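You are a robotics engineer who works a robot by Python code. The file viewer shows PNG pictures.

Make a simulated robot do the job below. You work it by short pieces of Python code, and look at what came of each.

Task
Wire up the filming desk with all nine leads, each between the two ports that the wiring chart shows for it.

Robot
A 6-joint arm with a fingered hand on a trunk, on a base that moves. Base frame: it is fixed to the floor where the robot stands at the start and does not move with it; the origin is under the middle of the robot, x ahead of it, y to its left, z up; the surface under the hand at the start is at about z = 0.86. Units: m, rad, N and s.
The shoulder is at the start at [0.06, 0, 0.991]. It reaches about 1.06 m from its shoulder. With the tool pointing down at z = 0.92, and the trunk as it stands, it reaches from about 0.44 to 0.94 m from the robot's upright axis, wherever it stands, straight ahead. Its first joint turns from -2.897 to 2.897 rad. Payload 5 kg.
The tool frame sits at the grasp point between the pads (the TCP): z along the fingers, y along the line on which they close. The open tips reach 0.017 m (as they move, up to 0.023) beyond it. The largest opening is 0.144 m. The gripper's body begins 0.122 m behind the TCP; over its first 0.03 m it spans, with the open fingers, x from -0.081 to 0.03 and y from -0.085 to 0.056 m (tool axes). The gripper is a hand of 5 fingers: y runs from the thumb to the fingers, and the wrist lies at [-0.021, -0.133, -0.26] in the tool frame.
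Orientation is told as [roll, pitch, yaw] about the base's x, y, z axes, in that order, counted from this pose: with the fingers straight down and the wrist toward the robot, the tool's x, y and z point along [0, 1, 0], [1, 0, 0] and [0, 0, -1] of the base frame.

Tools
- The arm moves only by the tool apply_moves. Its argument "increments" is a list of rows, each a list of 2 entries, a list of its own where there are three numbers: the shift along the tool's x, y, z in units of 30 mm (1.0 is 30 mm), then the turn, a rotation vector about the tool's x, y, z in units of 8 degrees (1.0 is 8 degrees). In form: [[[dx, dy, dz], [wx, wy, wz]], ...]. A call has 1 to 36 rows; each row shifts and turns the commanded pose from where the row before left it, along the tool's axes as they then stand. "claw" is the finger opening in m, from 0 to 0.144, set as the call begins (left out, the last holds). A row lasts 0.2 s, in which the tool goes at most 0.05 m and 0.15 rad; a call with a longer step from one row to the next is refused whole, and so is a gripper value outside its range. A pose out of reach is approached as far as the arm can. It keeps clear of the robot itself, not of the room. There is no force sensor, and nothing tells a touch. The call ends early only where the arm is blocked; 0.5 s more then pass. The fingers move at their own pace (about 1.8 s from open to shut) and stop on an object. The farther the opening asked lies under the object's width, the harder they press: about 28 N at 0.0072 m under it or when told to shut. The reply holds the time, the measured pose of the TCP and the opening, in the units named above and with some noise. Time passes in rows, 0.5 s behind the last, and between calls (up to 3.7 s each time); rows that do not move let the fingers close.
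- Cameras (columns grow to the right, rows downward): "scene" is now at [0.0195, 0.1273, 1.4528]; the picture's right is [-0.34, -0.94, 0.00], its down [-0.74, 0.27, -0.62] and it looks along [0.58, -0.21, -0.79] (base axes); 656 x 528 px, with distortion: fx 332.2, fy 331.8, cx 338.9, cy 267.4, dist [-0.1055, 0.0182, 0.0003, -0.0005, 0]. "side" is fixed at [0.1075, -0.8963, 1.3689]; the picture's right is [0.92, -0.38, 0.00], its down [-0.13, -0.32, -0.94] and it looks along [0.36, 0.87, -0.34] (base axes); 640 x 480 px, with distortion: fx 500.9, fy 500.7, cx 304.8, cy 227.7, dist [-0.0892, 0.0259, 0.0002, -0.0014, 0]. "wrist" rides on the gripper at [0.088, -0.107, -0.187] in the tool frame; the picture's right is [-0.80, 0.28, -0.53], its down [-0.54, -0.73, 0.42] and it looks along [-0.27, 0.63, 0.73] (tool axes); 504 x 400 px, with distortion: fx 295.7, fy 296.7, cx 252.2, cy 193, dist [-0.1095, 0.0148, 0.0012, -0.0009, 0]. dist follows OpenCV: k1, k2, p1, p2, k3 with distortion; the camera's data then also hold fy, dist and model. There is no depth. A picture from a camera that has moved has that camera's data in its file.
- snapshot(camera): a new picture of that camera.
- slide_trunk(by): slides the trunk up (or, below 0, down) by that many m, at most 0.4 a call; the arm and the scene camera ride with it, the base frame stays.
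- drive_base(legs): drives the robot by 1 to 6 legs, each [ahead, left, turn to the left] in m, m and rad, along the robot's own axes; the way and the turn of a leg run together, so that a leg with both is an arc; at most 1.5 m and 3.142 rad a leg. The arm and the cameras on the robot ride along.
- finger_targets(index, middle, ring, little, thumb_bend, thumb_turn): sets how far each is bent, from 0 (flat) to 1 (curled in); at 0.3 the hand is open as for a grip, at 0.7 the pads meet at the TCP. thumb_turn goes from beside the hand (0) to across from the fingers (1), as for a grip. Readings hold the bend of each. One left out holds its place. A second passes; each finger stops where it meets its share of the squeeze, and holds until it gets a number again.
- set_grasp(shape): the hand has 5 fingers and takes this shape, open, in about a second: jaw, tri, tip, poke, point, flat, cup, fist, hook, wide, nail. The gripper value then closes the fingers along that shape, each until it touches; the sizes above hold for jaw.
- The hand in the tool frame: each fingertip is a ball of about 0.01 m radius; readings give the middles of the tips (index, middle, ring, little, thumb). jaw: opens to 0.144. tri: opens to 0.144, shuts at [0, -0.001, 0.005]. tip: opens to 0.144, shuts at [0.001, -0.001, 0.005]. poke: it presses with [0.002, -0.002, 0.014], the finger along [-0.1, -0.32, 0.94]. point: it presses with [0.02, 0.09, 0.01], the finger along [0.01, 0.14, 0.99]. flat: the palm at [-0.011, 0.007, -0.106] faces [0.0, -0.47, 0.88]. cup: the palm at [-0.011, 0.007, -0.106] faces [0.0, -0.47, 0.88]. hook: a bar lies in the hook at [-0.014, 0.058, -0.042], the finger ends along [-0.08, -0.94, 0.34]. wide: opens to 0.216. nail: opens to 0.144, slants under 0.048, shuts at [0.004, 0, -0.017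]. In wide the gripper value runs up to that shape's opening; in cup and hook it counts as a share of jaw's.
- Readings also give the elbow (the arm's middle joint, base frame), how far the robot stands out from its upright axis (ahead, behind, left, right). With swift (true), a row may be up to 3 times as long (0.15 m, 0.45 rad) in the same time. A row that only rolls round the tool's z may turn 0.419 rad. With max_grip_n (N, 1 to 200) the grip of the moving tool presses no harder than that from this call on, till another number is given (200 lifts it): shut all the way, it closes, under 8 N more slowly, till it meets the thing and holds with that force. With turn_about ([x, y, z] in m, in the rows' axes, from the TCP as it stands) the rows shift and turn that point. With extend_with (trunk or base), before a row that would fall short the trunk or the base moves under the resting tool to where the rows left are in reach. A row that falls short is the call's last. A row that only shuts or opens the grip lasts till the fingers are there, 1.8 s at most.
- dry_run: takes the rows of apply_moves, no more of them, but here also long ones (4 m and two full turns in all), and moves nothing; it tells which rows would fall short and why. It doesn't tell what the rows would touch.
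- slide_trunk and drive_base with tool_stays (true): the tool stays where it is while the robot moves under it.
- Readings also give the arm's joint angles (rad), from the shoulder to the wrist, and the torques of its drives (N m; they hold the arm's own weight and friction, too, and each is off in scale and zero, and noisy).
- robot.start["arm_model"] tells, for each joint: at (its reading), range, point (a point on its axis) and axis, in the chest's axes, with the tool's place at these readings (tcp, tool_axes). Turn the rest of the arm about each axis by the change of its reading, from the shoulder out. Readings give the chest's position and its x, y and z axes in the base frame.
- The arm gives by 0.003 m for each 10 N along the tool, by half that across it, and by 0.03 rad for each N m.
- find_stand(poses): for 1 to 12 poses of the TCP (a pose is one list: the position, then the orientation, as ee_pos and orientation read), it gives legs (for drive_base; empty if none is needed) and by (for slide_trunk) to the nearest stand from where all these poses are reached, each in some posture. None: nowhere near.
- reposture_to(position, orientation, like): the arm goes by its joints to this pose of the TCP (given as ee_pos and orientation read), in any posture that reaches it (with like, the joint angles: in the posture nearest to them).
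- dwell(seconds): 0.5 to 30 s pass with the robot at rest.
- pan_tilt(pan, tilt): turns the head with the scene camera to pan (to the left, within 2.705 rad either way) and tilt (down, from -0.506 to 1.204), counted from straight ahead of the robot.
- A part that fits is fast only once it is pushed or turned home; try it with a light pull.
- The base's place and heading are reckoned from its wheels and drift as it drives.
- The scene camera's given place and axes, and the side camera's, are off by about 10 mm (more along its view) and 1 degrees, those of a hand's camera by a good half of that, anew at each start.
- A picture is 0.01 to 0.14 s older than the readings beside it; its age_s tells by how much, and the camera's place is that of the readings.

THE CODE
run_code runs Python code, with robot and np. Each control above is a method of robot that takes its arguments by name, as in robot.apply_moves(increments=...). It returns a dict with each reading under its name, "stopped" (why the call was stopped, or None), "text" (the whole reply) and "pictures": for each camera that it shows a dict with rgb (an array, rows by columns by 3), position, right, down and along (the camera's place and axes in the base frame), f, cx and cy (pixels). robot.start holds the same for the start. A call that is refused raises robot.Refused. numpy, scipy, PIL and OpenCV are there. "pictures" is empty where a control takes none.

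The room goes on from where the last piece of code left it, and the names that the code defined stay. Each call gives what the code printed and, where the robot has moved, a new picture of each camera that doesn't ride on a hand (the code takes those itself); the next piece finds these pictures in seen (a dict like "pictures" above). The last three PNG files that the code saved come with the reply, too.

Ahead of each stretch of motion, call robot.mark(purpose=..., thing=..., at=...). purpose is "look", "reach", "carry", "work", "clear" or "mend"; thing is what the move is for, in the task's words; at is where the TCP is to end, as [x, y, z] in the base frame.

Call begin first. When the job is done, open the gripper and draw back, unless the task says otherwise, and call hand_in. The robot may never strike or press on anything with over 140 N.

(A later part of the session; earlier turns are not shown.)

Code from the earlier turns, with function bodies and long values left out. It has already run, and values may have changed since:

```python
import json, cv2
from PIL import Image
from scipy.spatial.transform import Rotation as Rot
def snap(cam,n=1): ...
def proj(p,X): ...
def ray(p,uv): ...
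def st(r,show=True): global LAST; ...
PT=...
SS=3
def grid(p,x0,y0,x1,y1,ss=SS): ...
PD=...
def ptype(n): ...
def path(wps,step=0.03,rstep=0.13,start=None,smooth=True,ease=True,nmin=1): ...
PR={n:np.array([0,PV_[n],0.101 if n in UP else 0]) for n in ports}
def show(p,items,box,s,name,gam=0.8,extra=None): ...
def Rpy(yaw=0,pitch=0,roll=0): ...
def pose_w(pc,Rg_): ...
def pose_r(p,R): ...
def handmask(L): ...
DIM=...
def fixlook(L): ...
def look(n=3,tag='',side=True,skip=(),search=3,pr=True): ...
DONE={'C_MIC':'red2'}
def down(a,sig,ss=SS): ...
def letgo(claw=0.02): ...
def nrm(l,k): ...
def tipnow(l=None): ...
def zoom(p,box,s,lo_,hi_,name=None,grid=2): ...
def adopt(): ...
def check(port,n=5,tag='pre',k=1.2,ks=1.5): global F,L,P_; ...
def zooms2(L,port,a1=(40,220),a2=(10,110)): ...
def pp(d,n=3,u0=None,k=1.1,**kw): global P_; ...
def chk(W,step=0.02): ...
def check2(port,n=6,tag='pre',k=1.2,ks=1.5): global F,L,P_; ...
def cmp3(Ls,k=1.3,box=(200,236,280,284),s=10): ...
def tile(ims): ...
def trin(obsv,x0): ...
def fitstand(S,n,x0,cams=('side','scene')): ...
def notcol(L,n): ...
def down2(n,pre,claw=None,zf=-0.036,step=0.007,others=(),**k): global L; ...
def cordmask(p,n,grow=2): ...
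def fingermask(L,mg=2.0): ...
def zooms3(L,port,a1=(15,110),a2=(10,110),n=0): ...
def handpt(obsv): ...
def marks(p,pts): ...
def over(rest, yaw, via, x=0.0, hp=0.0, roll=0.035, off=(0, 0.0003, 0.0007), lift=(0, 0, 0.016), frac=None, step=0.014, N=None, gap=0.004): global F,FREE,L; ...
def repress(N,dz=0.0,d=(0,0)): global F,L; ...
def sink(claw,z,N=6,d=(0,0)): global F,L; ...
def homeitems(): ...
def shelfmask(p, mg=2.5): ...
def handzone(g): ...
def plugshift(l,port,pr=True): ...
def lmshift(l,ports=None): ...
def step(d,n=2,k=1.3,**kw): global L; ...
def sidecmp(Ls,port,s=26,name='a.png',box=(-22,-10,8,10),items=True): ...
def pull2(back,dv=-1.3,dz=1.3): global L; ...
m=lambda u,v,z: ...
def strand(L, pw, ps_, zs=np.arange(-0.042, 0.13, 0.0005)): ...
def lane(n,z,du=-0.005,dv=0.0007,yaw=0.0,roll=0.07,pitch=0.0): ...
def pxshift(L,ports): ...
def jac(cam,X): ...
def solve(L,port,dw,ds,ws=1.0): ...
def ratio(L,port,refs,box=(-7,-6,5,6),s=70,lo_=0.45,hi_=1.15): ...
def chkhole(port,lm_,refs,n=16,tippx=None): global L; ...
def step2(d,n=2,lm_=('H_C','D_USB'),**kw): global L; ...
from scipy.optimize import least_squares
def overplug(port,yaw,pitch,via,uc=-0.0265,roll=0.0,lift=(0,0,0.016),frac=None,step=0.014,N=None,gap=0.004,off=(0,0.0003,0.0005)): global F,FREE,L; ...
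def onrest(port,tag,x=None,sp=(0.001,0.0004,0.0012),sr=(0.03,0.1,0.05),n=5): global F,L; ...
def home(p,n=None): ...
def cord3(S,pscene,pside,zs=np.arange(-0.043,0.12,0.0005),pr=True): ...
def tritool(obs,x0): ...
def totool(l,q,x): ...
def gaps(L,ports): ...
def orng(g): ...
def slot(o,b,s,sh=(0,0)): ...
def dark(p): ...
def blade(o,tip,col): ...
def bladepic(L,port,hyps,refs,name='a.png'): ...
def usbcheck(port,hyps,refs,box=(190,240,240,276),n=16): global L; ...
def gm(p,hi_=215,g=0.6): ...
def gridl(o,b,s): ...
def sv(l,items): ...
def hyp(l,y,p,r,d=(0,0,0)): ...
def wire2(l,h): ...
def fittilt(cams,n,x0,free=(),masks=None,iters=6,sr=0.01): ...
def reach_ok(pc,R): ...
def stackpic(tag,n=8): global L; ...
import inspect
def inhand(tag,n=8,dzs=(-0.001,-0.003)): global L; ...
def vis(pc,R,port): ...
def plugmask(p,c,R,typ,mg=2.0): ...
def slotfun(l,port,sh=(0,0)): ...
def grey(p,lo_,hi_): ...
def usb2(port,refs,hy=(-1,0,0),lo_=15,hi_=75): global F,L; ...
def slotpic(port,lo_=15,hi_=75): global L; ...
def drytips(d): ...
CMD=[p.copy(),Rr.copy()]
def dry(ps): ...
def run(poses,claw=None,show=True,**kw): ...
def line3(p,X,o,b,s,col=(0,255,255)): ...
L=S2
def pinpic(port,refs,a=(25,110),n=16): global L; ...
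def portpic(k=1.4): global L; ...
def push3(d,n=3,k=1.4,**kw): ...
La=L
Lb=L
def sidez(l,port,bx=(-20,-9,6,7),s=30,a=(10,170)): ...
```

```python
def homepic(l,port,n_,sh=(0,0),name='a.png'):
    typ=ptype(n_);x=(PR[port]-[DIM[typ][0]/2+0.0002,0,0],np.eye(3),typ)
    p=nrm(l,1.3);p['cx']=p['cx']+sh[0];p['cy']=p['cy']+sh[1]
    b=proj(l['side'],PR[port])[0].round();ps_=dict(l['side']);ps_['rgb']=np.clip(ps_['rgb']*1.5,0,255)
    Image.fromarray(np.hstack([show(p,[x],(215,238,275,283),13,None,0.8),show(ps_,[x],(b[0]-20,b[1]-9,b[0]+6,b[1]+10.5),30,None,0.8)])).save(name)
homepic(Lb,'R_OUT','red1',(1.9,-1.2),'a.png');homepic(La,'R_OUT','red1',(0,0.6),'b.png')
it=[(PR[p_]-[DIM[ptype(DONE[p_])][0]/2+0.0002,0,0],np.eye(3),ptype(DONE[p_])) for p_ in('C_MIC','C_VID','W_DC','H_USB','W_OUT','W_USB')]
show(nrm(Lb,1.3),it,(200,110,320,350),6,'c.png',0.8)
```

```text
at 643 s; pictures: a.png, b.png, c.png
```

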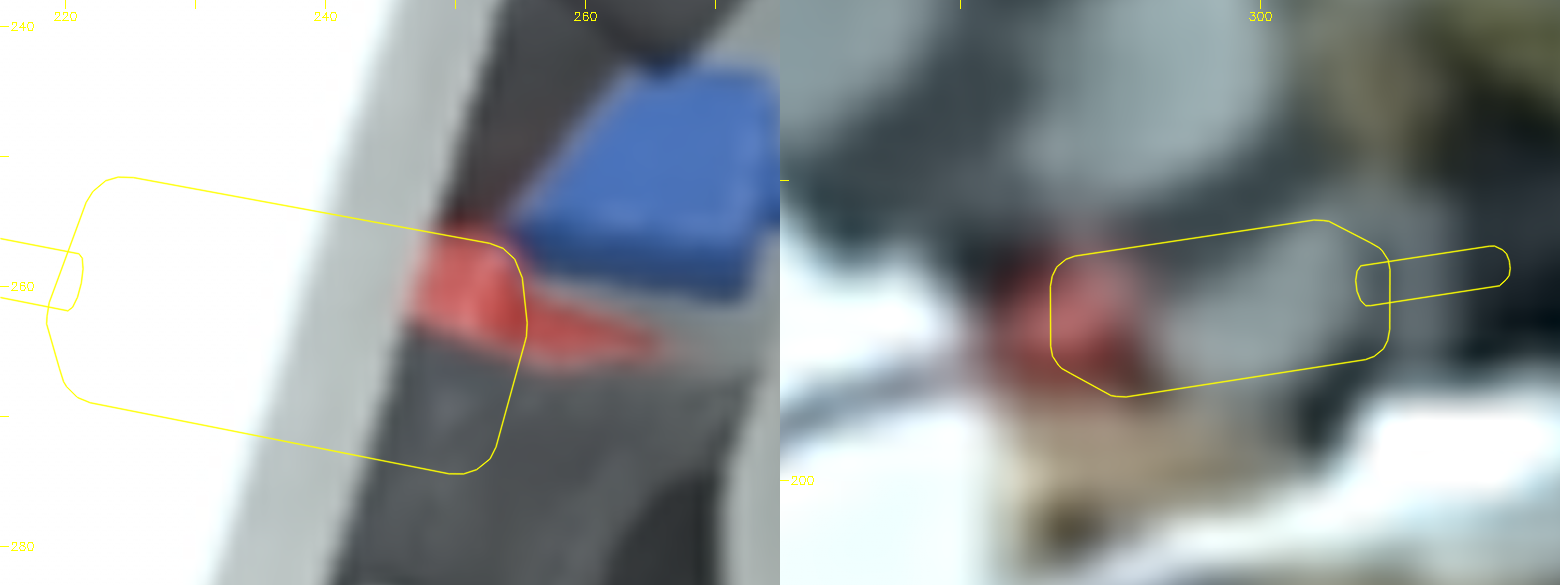

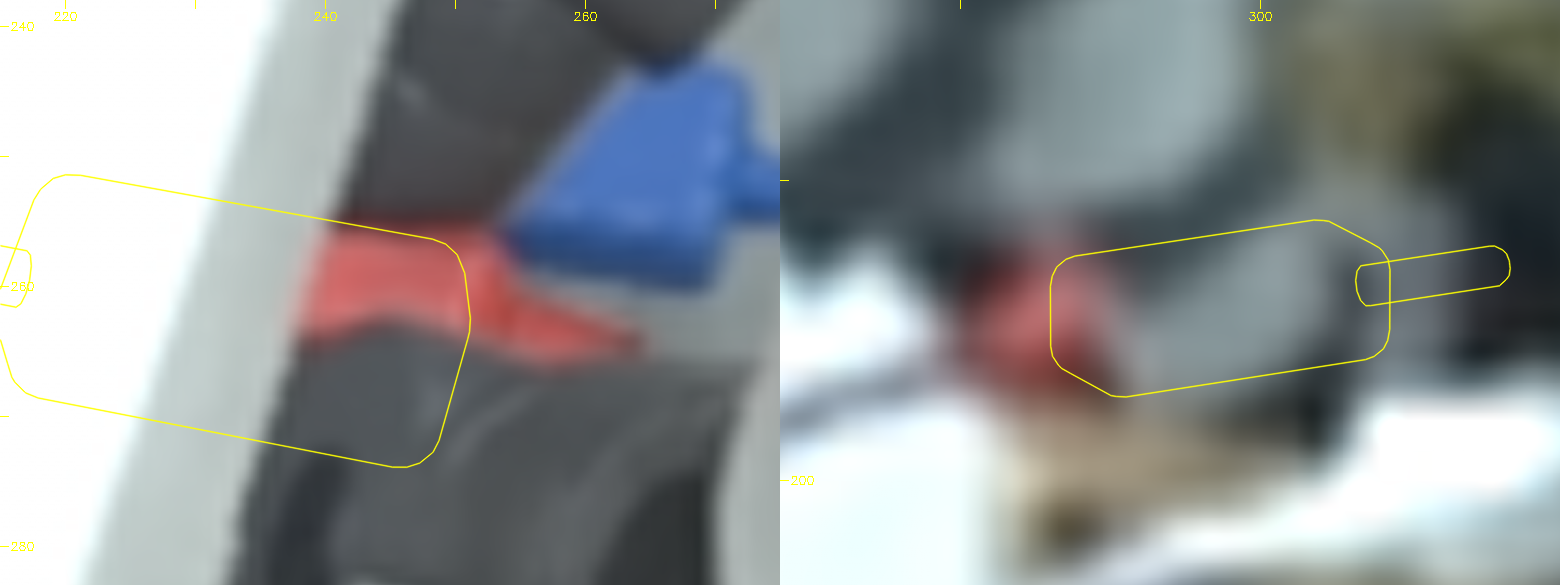

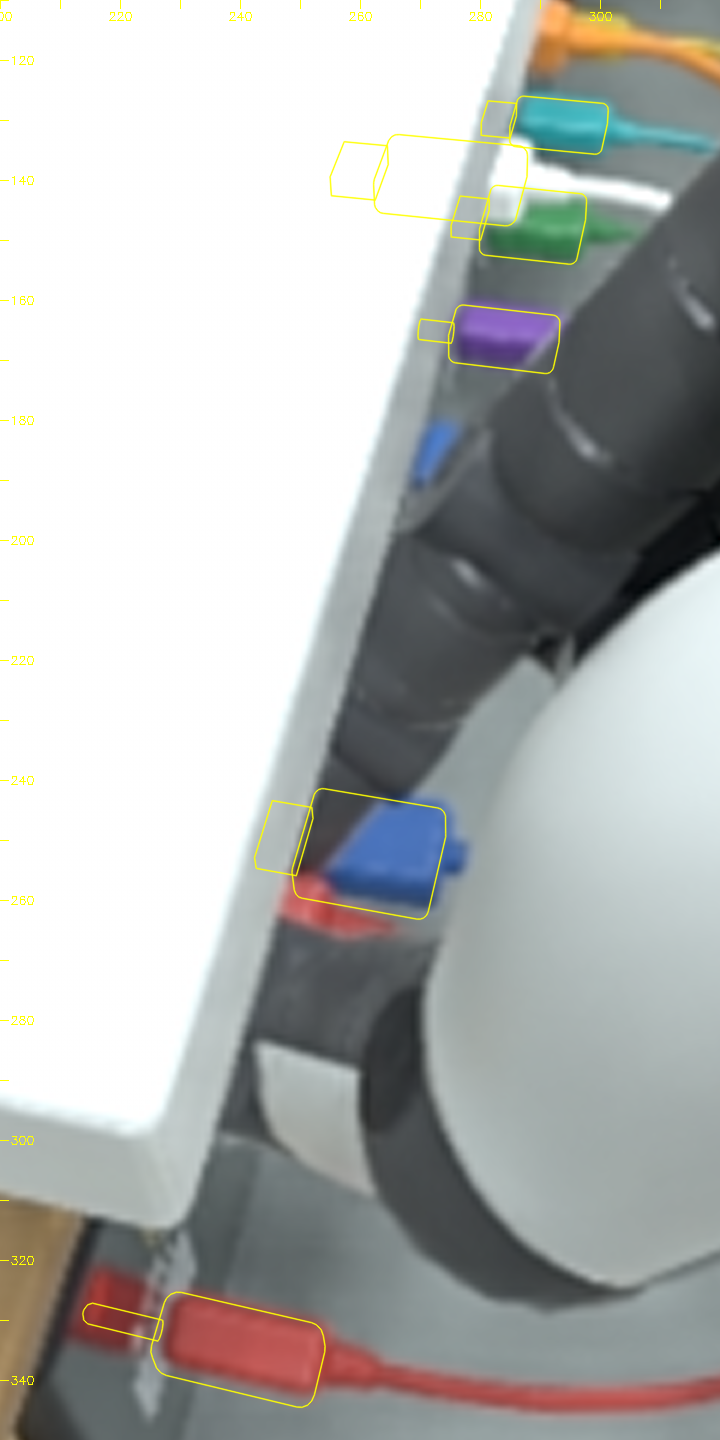

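```python
La=L
push3((2.5,0.0,-0.1),n=2,claw=0.0,max_grip_n=18);Lb=L
Image.fromarray(np.vstack([np.hstack([show(nrm(l,1.3),[],(225,238,290,278),12,None,0.8) for l in(La,Lb)]),np.hstack([sidez(l,'R_OUT') for l in(La,Lb)])])).save('a.png')
print(pxshift(L,('C_MIC',)))
```

```text
look red1 push 0 ports; pinch [-16.5 288.  104.4] ypr [-0.002  0.048  0.034] | vs cmd [-7.3  1.7  6.1] [0.001 0.003 0.004] tipdist 27.4
force [20.9  1.4 -5. ] cmd [ -9.1 286.3  98.3] [0.0012, 0.0134, 0.0051] [-0.0051, -0.0132, 0.0026]
C_MIC [-0.72 -0.49]
[[-0.723  -0.4922]]
at 644 s; pictures: scene, side, b.png, a.png
```

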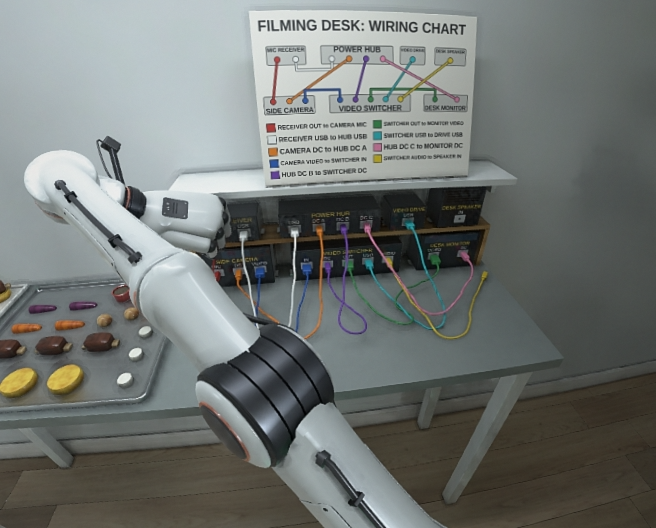

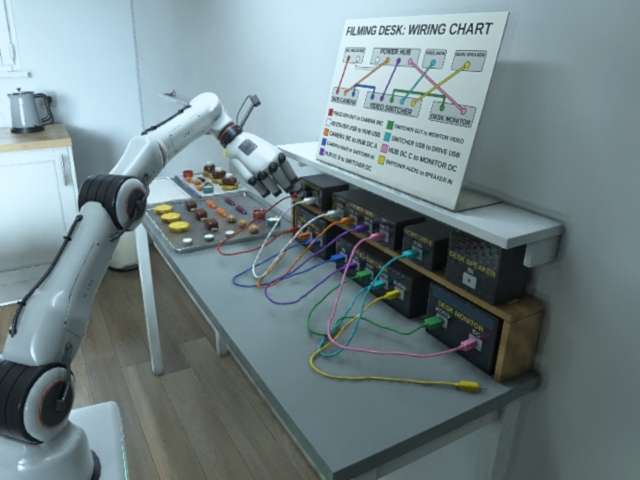

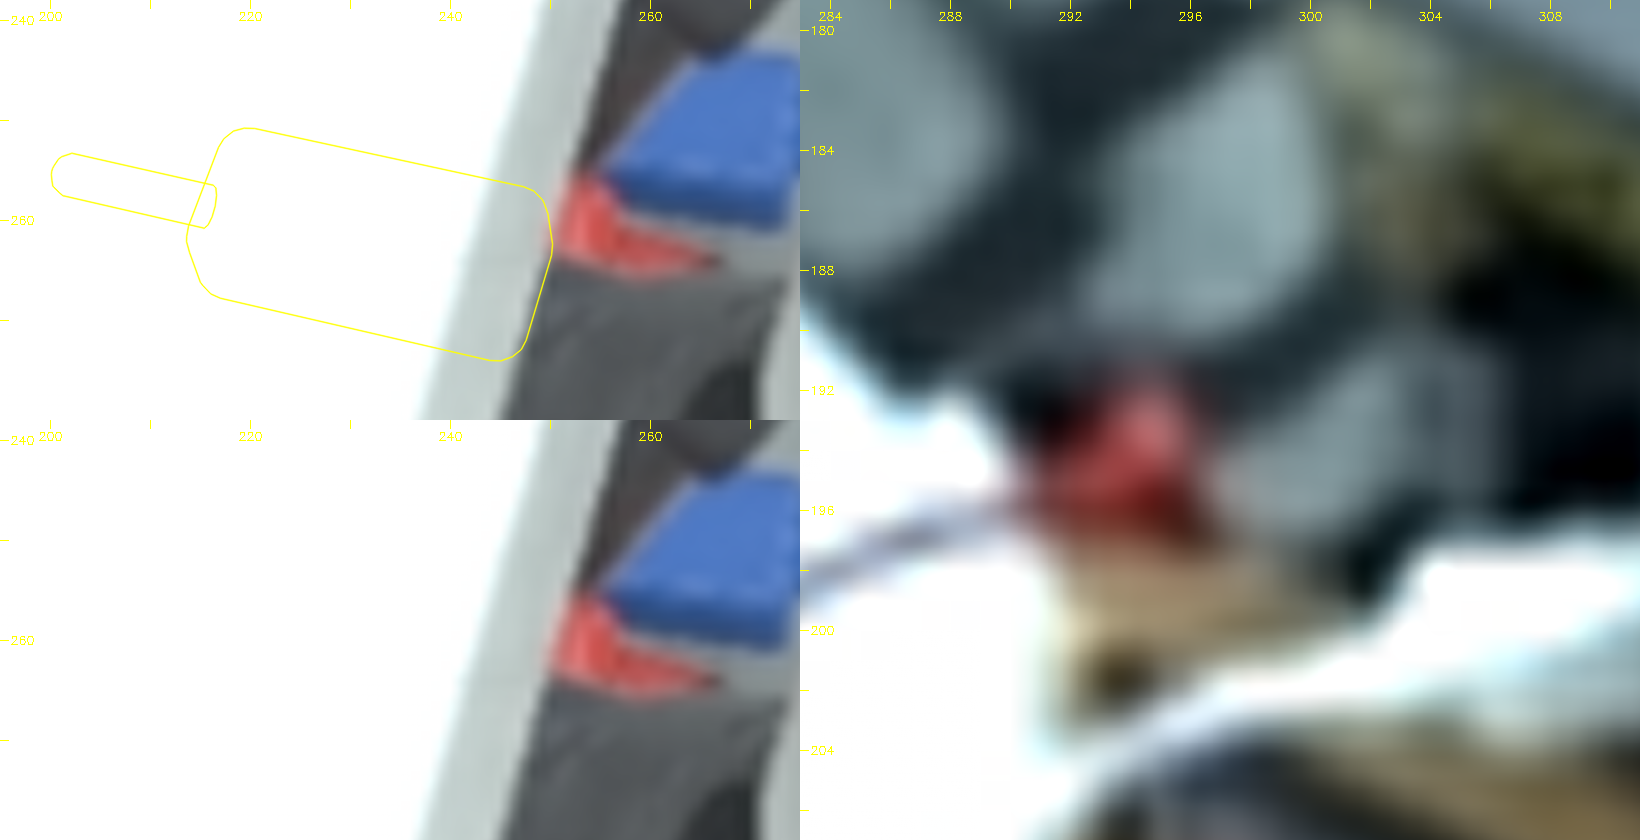

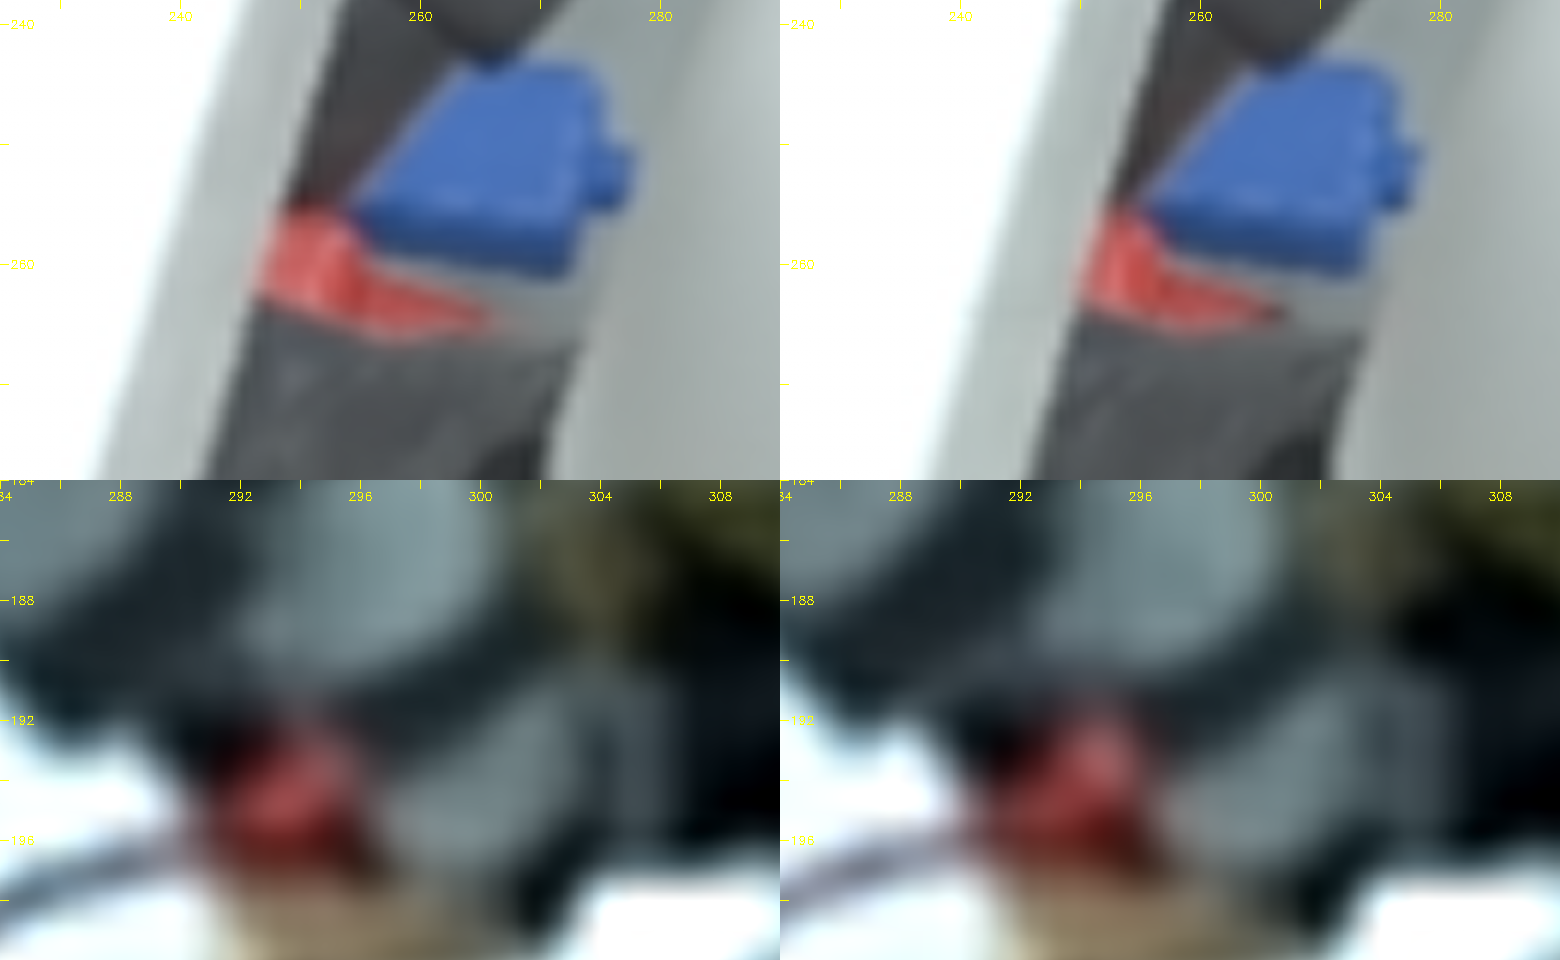

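```python
pull2(13.0,dv=-0.5,dz=2.2)
L=look(12,'red1 pulled',skip=tuple(DONE)+('R_OUT',),pr=False);L['side']['rgb']=snap('side',16)['rgb'];sh=pxshift(L,('C_MIC',))[0]*1.35
homepic(L,'R_OUT','red1',sh,'a.png')
```

```text
look red1 pull 0 ports; pinch [-20.8 285.5 100.8] ypr [0.003 0.042 0.029] | vs cmd [ 1.4 -0.3  0.3] [ 0.006 -0.002 -0.002] tipdist 27.0
force [-4.5 -3.7 -3.6] cmd [-22.1 285.8 100.5] [0.0026, 0.0117, 0.0057] [-0.0013, -0.015, 0.0042]
C_MIC [1.24 0.34]
at 645 s; pictures: scene, side, a.png
```

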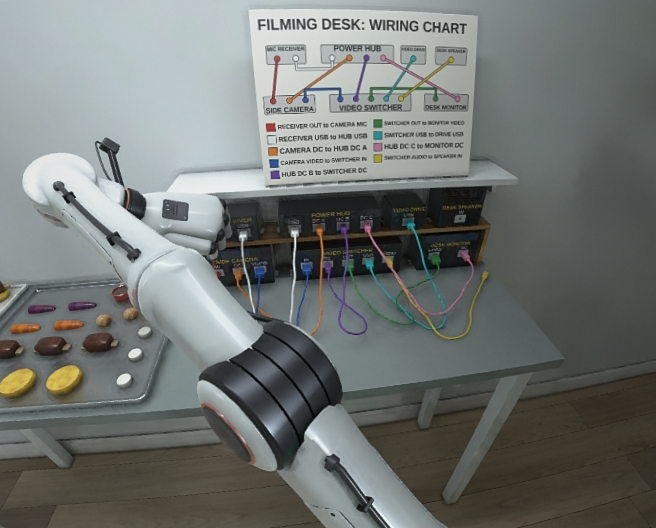

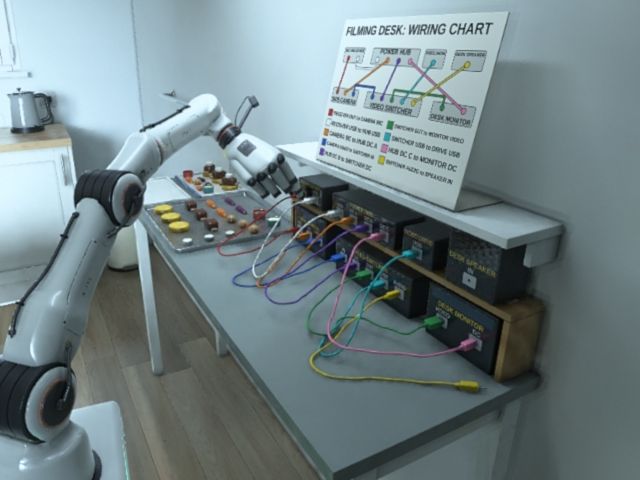

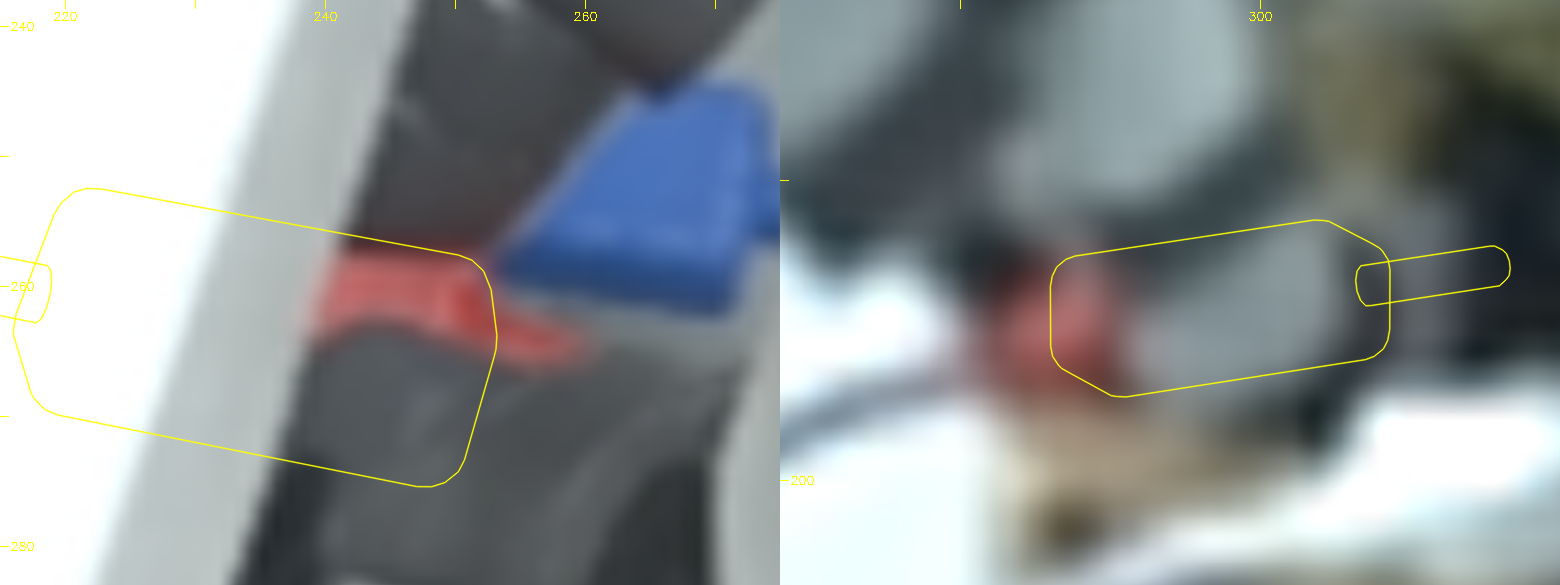

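```python
cp,cR=letgo(0.021)
CUR=('ye2','S_IN')
W=[(cp+m(-5,0,12),cR),(cp+m(-22,0,28),Rpy(0.0,0.0,0.03)),(m(-66,270,140),Rpy(0.0,-0.03,0.02))]
ps=path([pose_w(*w) for w in W],step=0.016);print(len(ps),dry(ps))
run(ps,show=False);FREE=LAST
L=look(16,'verify',skip=tuple(DONE));L['side']['rgb']=snap('side',16)['rgb']
show(nrm(L,1.2),[],(90,60,350,400),4,'a.png',0.8)
```

```text
6 every row is in reach
look verify 1 ports; pinch [-65.9 269.7 141.6] ypr [ 0.001 -0.029  0.023] | vs cmd [ 0.1 -0.3  1.6] [0.001 0.001 0.003] tipdist 43.2
at 647 s; pictures: scene, side, a.png
```

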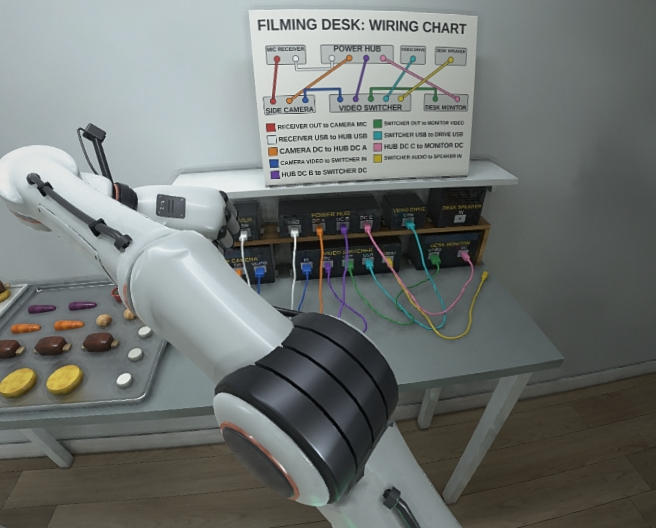

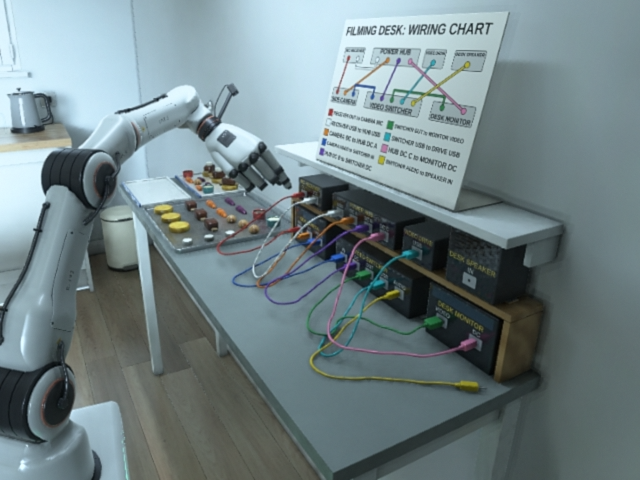

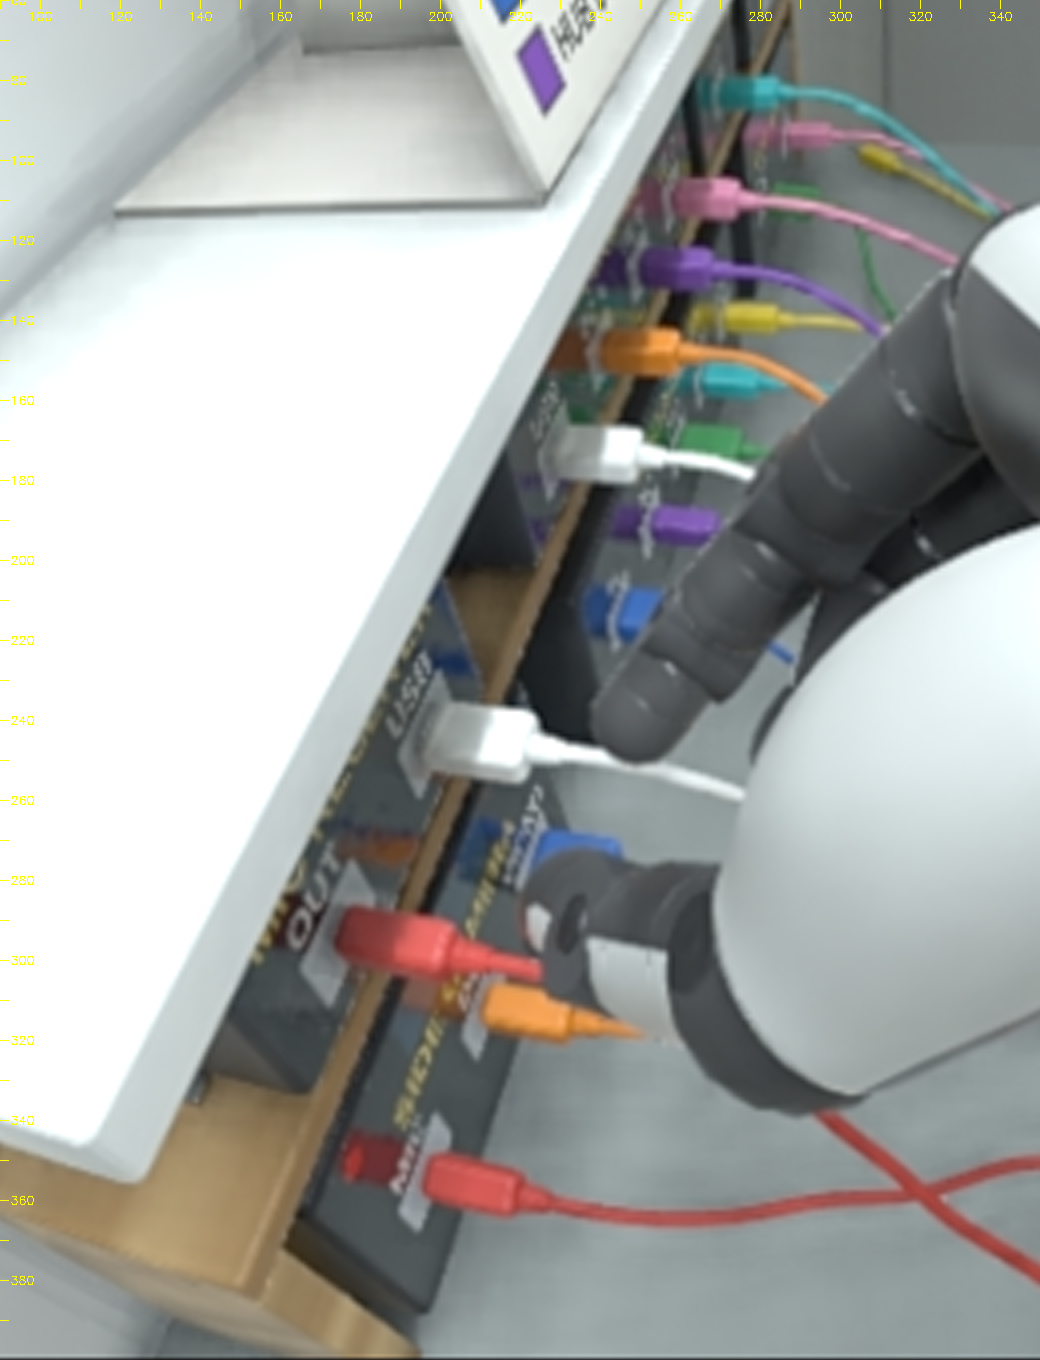

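```python
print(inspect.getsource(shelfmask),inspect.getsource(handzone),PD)
def hullmask(p,X,mg):
    h=cv2.convexHull(proj(p,X).astype(np.float32))
    return lambda g:np.array([cv2.pointPolygonTest(h,(float(a),float(b)),True)>-mg for a,b in g.reshape(-1,2)]).reshape(g.shape[:-1])
def fitplate2(p,port,excl=None,sig=0.6,viz=None):
    X=PR[port];typ=PT[port];d=PD[typ];c=proj(p,X)[0];dm=DIM[ptype(DONE[port])]
    cor=proj(p,[X+[0,a*(d[0]+0.003),b*(d[1]+0.003)] for a in(-1,1) for b in(-1,1)])
    x0,y0=np.floor(cor.min(0)-5).astype(int);x1,y1=np.ceil(cor.max(0)+6).astype(int);H,Wd=p['rgb'].shape[:2]
    if x0<0 or y0<0 or x1>Wd or y1>H or (X-p['position'])@p['along']<0.05: return None
    if np.linalg.norm(ray(p,c)[0]-(X-p['position'])/np.linalg.norm(X-p['position']))>1e-3: return None
    im=p['rgb'][y0:y1,x0:x1].astype(float)@[0.3,0.59,0.11];g=grid(p,x0,y0,x1,y1);sh=g.shape[:2]
    dd=ray(p,g.reshape(-1,2));t=(X-p['position'])[0]/dd[:,0];Q=p['position']+dd*t[:,None]-X
    a=Q[:,1].reshape(sh);b=Q[:,2].reshape(sh);ay,ax=np.gradient(a,1/SS);by,bx=np.gradient(b,1/SS);ga=np.hypot(ax,ay)/SS;gb=np.hypot(bx,by)/SS
    G_=np.stack(np.meshgrid(np.arange(x0,x1),np.arange(y0,y1)),-1).astype(float)
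    pm=hullmask(p,X+np.array([[u_,s_*dm[1]/2,t_*dm[2]/2] for u_ in(-0.035,0.02) for s_ in(-1,1) for t_ in(-1,1)]),1.8)
    def model(o,sg):
        A=a-ax*o[0]-ay*o[1];B=b-bx*o[0]-by*o[1]
        return down(np.clip((d[0]-abs(A))/ga+0.5,0,1)*np.clip((d[1]-abs(B))/gb+0.5,0,1),sg),A,B
    x=np.array([0,0,sig])
    for it in range(3):
        _,A,B=model(x[:2],sig);A=A[1::SS,1::SS];B=B[1::SS,1::SS];pa=ga.mean()*SS;pb=gb.mean()*SS
        mk=(abs(A)<d[0]+2.2*pa)&(B>-d[1]-2.2*pb)&(B<d[1]+0.8*pb)&~pm(G_-x[:2])
        if excl is not None: mk&=~excl(G_)
        if mk.sum()<25: return None
        def rs(x):
            pl=model(x[:2],abs(x[2])+0.05)[0];L_=(A>0)*1.0;M=np.stack([np.ones(mk.sum()),pl[mk],(pl*L_)[mk],L_[mk]],1);co=np.linalg.lstsq(M,im[mk],rcond=None)[0];rs.co=co
            return np.r_[M@co-im[mk],(x[2]-sig)*20]
        s=least_squares(rs,x,max_nfev=20,loss='soft_l1',f_scale=5);x=s.x
    r_=rs(x);q=r_.std()/(im[mk].std()+1e-6);cov=np.linalg.inv(s.jac.T@s.jac+1e-6*np.eye(3))*r_.var()*3
    if viz is not None:
        o=np.repeat(np.clip(im*2,0,255)[...,None],3,2);o[~mk]*=[0.6,0.6,1.0];o=cv2.resize(o.astype(np.uint8),None,fx=8,fy=8,interpolation=cv2.INTER_NEAREST)
        P=proj(p,X+np.array([[0,a_*d[0],b_*d[1]] for a_,b_ in((1,1),(-1,1),(-1,-1),(1,-1))]))+x[:2]-[x0-0.5,y0-0.5]
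        cv2.polylines(o,[(P*8).round().astype(np.int32)],True,(0,255,0),1);cv2.putText(o,port,(2,14),0,0.5,(255,255,0),1);viz.append(o)
    return dict(off=x[:2],q=q,sd=np.sqrt(np.diag(cov))[:2],n=int(mk.sum()),co=rs.co)
def tile2(ims,w=1500):
    rows=[];cur=[]
    for o in ims:
        if cur and sum(c.shape[1] for c in cur)+o.shape[1]>w: rows.append(cur);cur=[]
        cur.append(o)
    rows.append(cur);out=[]
    for r in rows:
        h=max(o.shape[0] for o in r);x=np.hstack([np.pad(o,((0,h-o.shape[0]),(0,0),(0,0))) for o in r]);out.append(np.pad(x,((0,0),(0,max(0,w-x.shape[1])),(0,0)))[:,:w])
    return np.vstack(out)
viz=[];sm=shelfmask(L['cam']);hm=handmask(L)
for p_ in DONE:
    f=fitplate2(L['cam'],p_,excl=lambda g:sm(g)|hm(g),viz=viz)
    if f: print(p_,f['off'].round(2),'sd',f['sd'].round(2),'q',round(f['q'],2),f['n'],f['co'].round(0))
Image.fromarray(tile2(viz)).save('a.png')
```

```text
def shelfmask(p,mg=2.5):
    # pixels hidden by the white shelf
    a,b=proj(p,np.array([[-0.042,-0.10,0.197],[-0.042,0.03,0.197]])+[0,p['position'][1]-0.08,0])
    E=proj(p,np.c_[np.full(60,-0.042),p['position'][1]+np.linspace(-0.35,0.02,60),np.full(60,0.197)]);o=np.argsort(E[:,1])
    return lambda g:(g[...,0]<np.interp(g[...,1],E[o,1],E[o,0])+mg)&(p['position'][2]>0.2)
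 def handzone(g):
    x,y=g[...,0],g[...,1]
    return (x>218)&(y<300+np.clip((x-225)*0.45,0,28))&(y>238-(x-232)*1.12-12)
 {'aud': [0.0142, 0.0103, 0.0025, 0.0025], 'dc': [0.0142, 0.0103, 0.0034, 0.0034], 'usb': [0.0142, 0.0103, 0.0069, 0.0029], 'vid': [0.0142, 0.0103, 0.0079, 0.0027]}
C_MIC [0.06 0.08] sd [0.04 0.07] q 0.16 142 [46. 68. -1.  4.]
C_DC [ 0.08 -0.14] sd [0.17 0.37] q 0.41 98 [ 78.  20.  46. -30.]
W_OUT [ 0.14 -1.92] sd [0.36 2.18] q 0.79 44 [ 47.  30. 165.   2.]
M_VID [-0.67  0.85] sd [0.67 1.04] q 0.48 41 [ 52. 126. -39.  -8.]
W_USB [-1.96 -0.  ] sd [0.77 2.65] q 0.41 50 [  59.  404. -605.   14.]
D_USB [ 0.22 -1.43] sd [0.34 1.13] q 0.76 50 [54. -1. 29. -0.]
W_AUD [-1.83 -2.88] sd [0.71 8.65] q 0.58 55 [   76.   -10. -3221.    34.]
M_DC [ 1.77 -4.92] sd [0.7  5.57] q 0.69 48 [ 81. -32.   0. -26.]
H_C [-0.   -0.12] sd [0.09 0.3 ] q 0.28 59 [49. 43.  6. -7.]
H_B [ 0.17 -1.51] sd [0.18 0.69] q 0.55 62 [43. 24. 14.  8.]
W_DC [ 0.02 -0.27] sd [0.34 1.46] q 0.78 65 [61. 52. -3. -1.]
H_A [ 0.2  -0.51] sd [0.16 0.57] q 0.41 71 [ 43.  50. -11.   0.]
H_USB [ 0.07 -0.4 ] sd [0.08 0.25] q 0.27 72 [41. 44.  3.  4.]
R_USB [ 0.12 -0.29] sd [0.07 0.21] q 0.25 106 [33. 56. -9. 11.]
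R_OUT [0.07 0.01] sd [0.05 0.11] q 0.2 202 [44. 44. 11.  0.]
at 647 s; pictures: a.png
```

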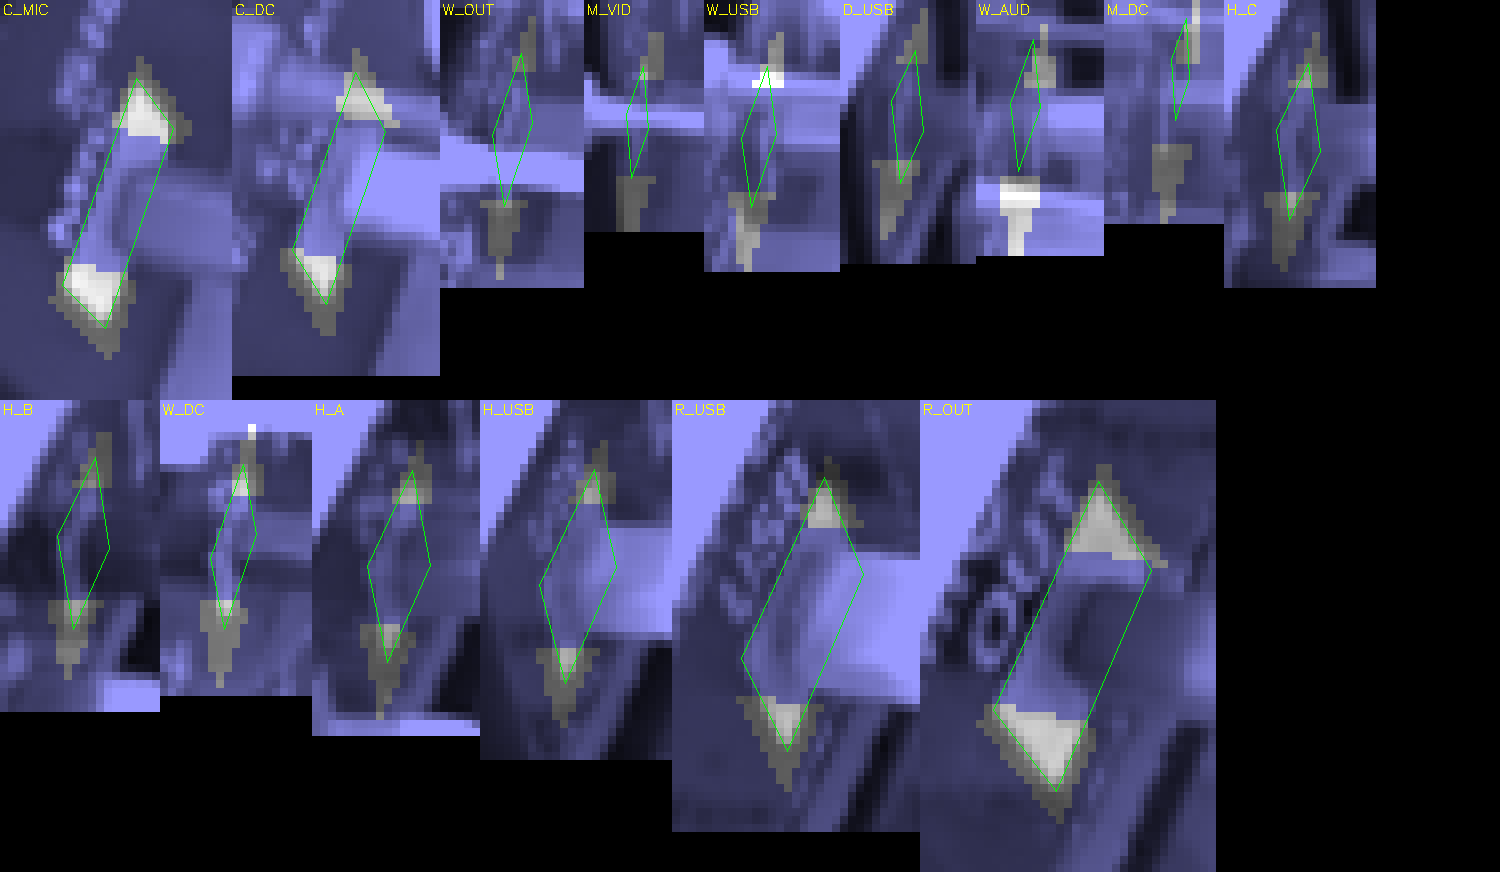

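```python
def reloc(L,ports=None,qmax=0.35):
    p=L['cam'];sm=shelfmask(p);hm=handmask(L);ob={}
    for p_ in (ports or DONE):
        f=fitplate2(p,p_,excl=lambda g:sm(g)|hm(g))
        if f and f['q']<qmax and f['co'][1]>20 and f['sd'][0]<0.15: ob[p_]=(proj(p,PR[p_])[0]+f['off'],f['sd']+0.04)
    def cam(x):
        q=dict(p);R=Rot.from_rotvec(x[3:]).as_matrix();q['position']=p['position']+x[:3]
        for k in('right','down','along'): q[k]=R@p[k]
        return q
    if not ob: print('no plates');return L
    s=least_squares(lambda x:np.r_[np.concatenate([(proj(cam(x),PR[k])[0]-o)/sd for k,(o,sd) in ob.items()]),x/np.r_[[0.001]*3,[0.003]*3]],np.zeros(6),x_scale=0.001,loss='soft_l1')
    L2=dict(L);L2['cam']=cam(s.x);fixlook(L2);print('plates',list(ob),'shift',(s.x[:3]*1000).round(2),s.x[3:].round(4),'res',np.abs(s.fun[:-6]).max().round(1));return L2
L2=reloc(L)
g=gaps(L2,['R_OUT','R_USB','H_USB','H_A','H_B','H_C','C_MIC','C_DC','W_OUT','W_USB','W_AUD','D_USB'])
def homeitems(ps_): return [(PR[p_]-[DIM[ptype(DONE[p_])][0]/2+0.0002,0,0],np.eye(3),ptype(DONE[p_])) for p_ in ps_]
def hometiles(L,ps_,s=10,k=1.2,name='a.png',cam='cam'):
    o=[];p=dict(L[cam]);p['rgb']=np.clip(p['rgb']*k,0,255)
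    for p_ in ps_:
        c=proj(p,PR[p_]-[0.012,0,0])[0].round();x=show(p,homeitems([p_]),(c[0]-25,c[1]-15,c[0]+25,c[1]+15),s,None,0.8);cv2.putText(x,p_,(200,25),0,0.7,(0,255,0),2);o.append(x)
    Image.fromarray(tile2(o,50*s*3)).save(name)
hometiles(L2,['R_OUT','R_USB','H_USB','H_A','H_B','H_C','C_MIC','C_DC','W_DC'])
```

```text
plates ['C_MIC', 'H_C', 'H_USB', 'R_USB', 'R_OUT'] shift [ 0.53 -0.07 -0.48] [-0.0001  0.0005 -0.0006] res 0.6
in port R_OUT gap mm 1.12 ypr [ 0.006  0.036 -0.126] off [ 0.5 -0.1] cost 61.2
in port R_USB gap mm -0.27 ypr [ 0.044 -0.06  -0.043] off [-0.1  0. ] cost 245.0
in port H_USB gap mm -0.23 ypr [ 0.054 -0.037 -0.002] off [0.1 0. ] cost 144.8
in port H_A gap mm -0.06 ypr [-0.004  0.022 -0.158] off [-0.   0.1] cost 51.4
in port H_B gap mm 0.5 ypr [-0.004 -0.016 -0.027] off [ 0. -0.] cost 13.8
in port H_C gap mm 0.44 ypr [-0.011 -0.036 -0.191] off [ 0. -0.] cost 12.0
in port C_MIC gap mm 0.96 ypr [ 0.003  0.033 -0.222] off [ 0.4 -0.2] cost 50.8
in port C_DC gap mm 1.43 ypr [-0.001  0.033 -0.199] off [-0.3  0.1] cost 111.1
in port W_OUT gap mm 0.47 ypr [-0.003 -0.017  0.032] off [-0.2  0.2] cost 20.9
in port W_USB gap mm -0.86 ypr [-0.032 -0.073  0.012] off [ 0.3 -0.3] cost 133.2
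in port W_AUD gap mm 0.07 ypr [-0.001 -0.004  0.102] off [-0.  0.] cost 28.1
in port D_USB gap mm -0.09 ypr [-0.006 -0.001 -0.002] off [ 0. -0.] cost 16.7
at 647 s; pictures: a.png
```

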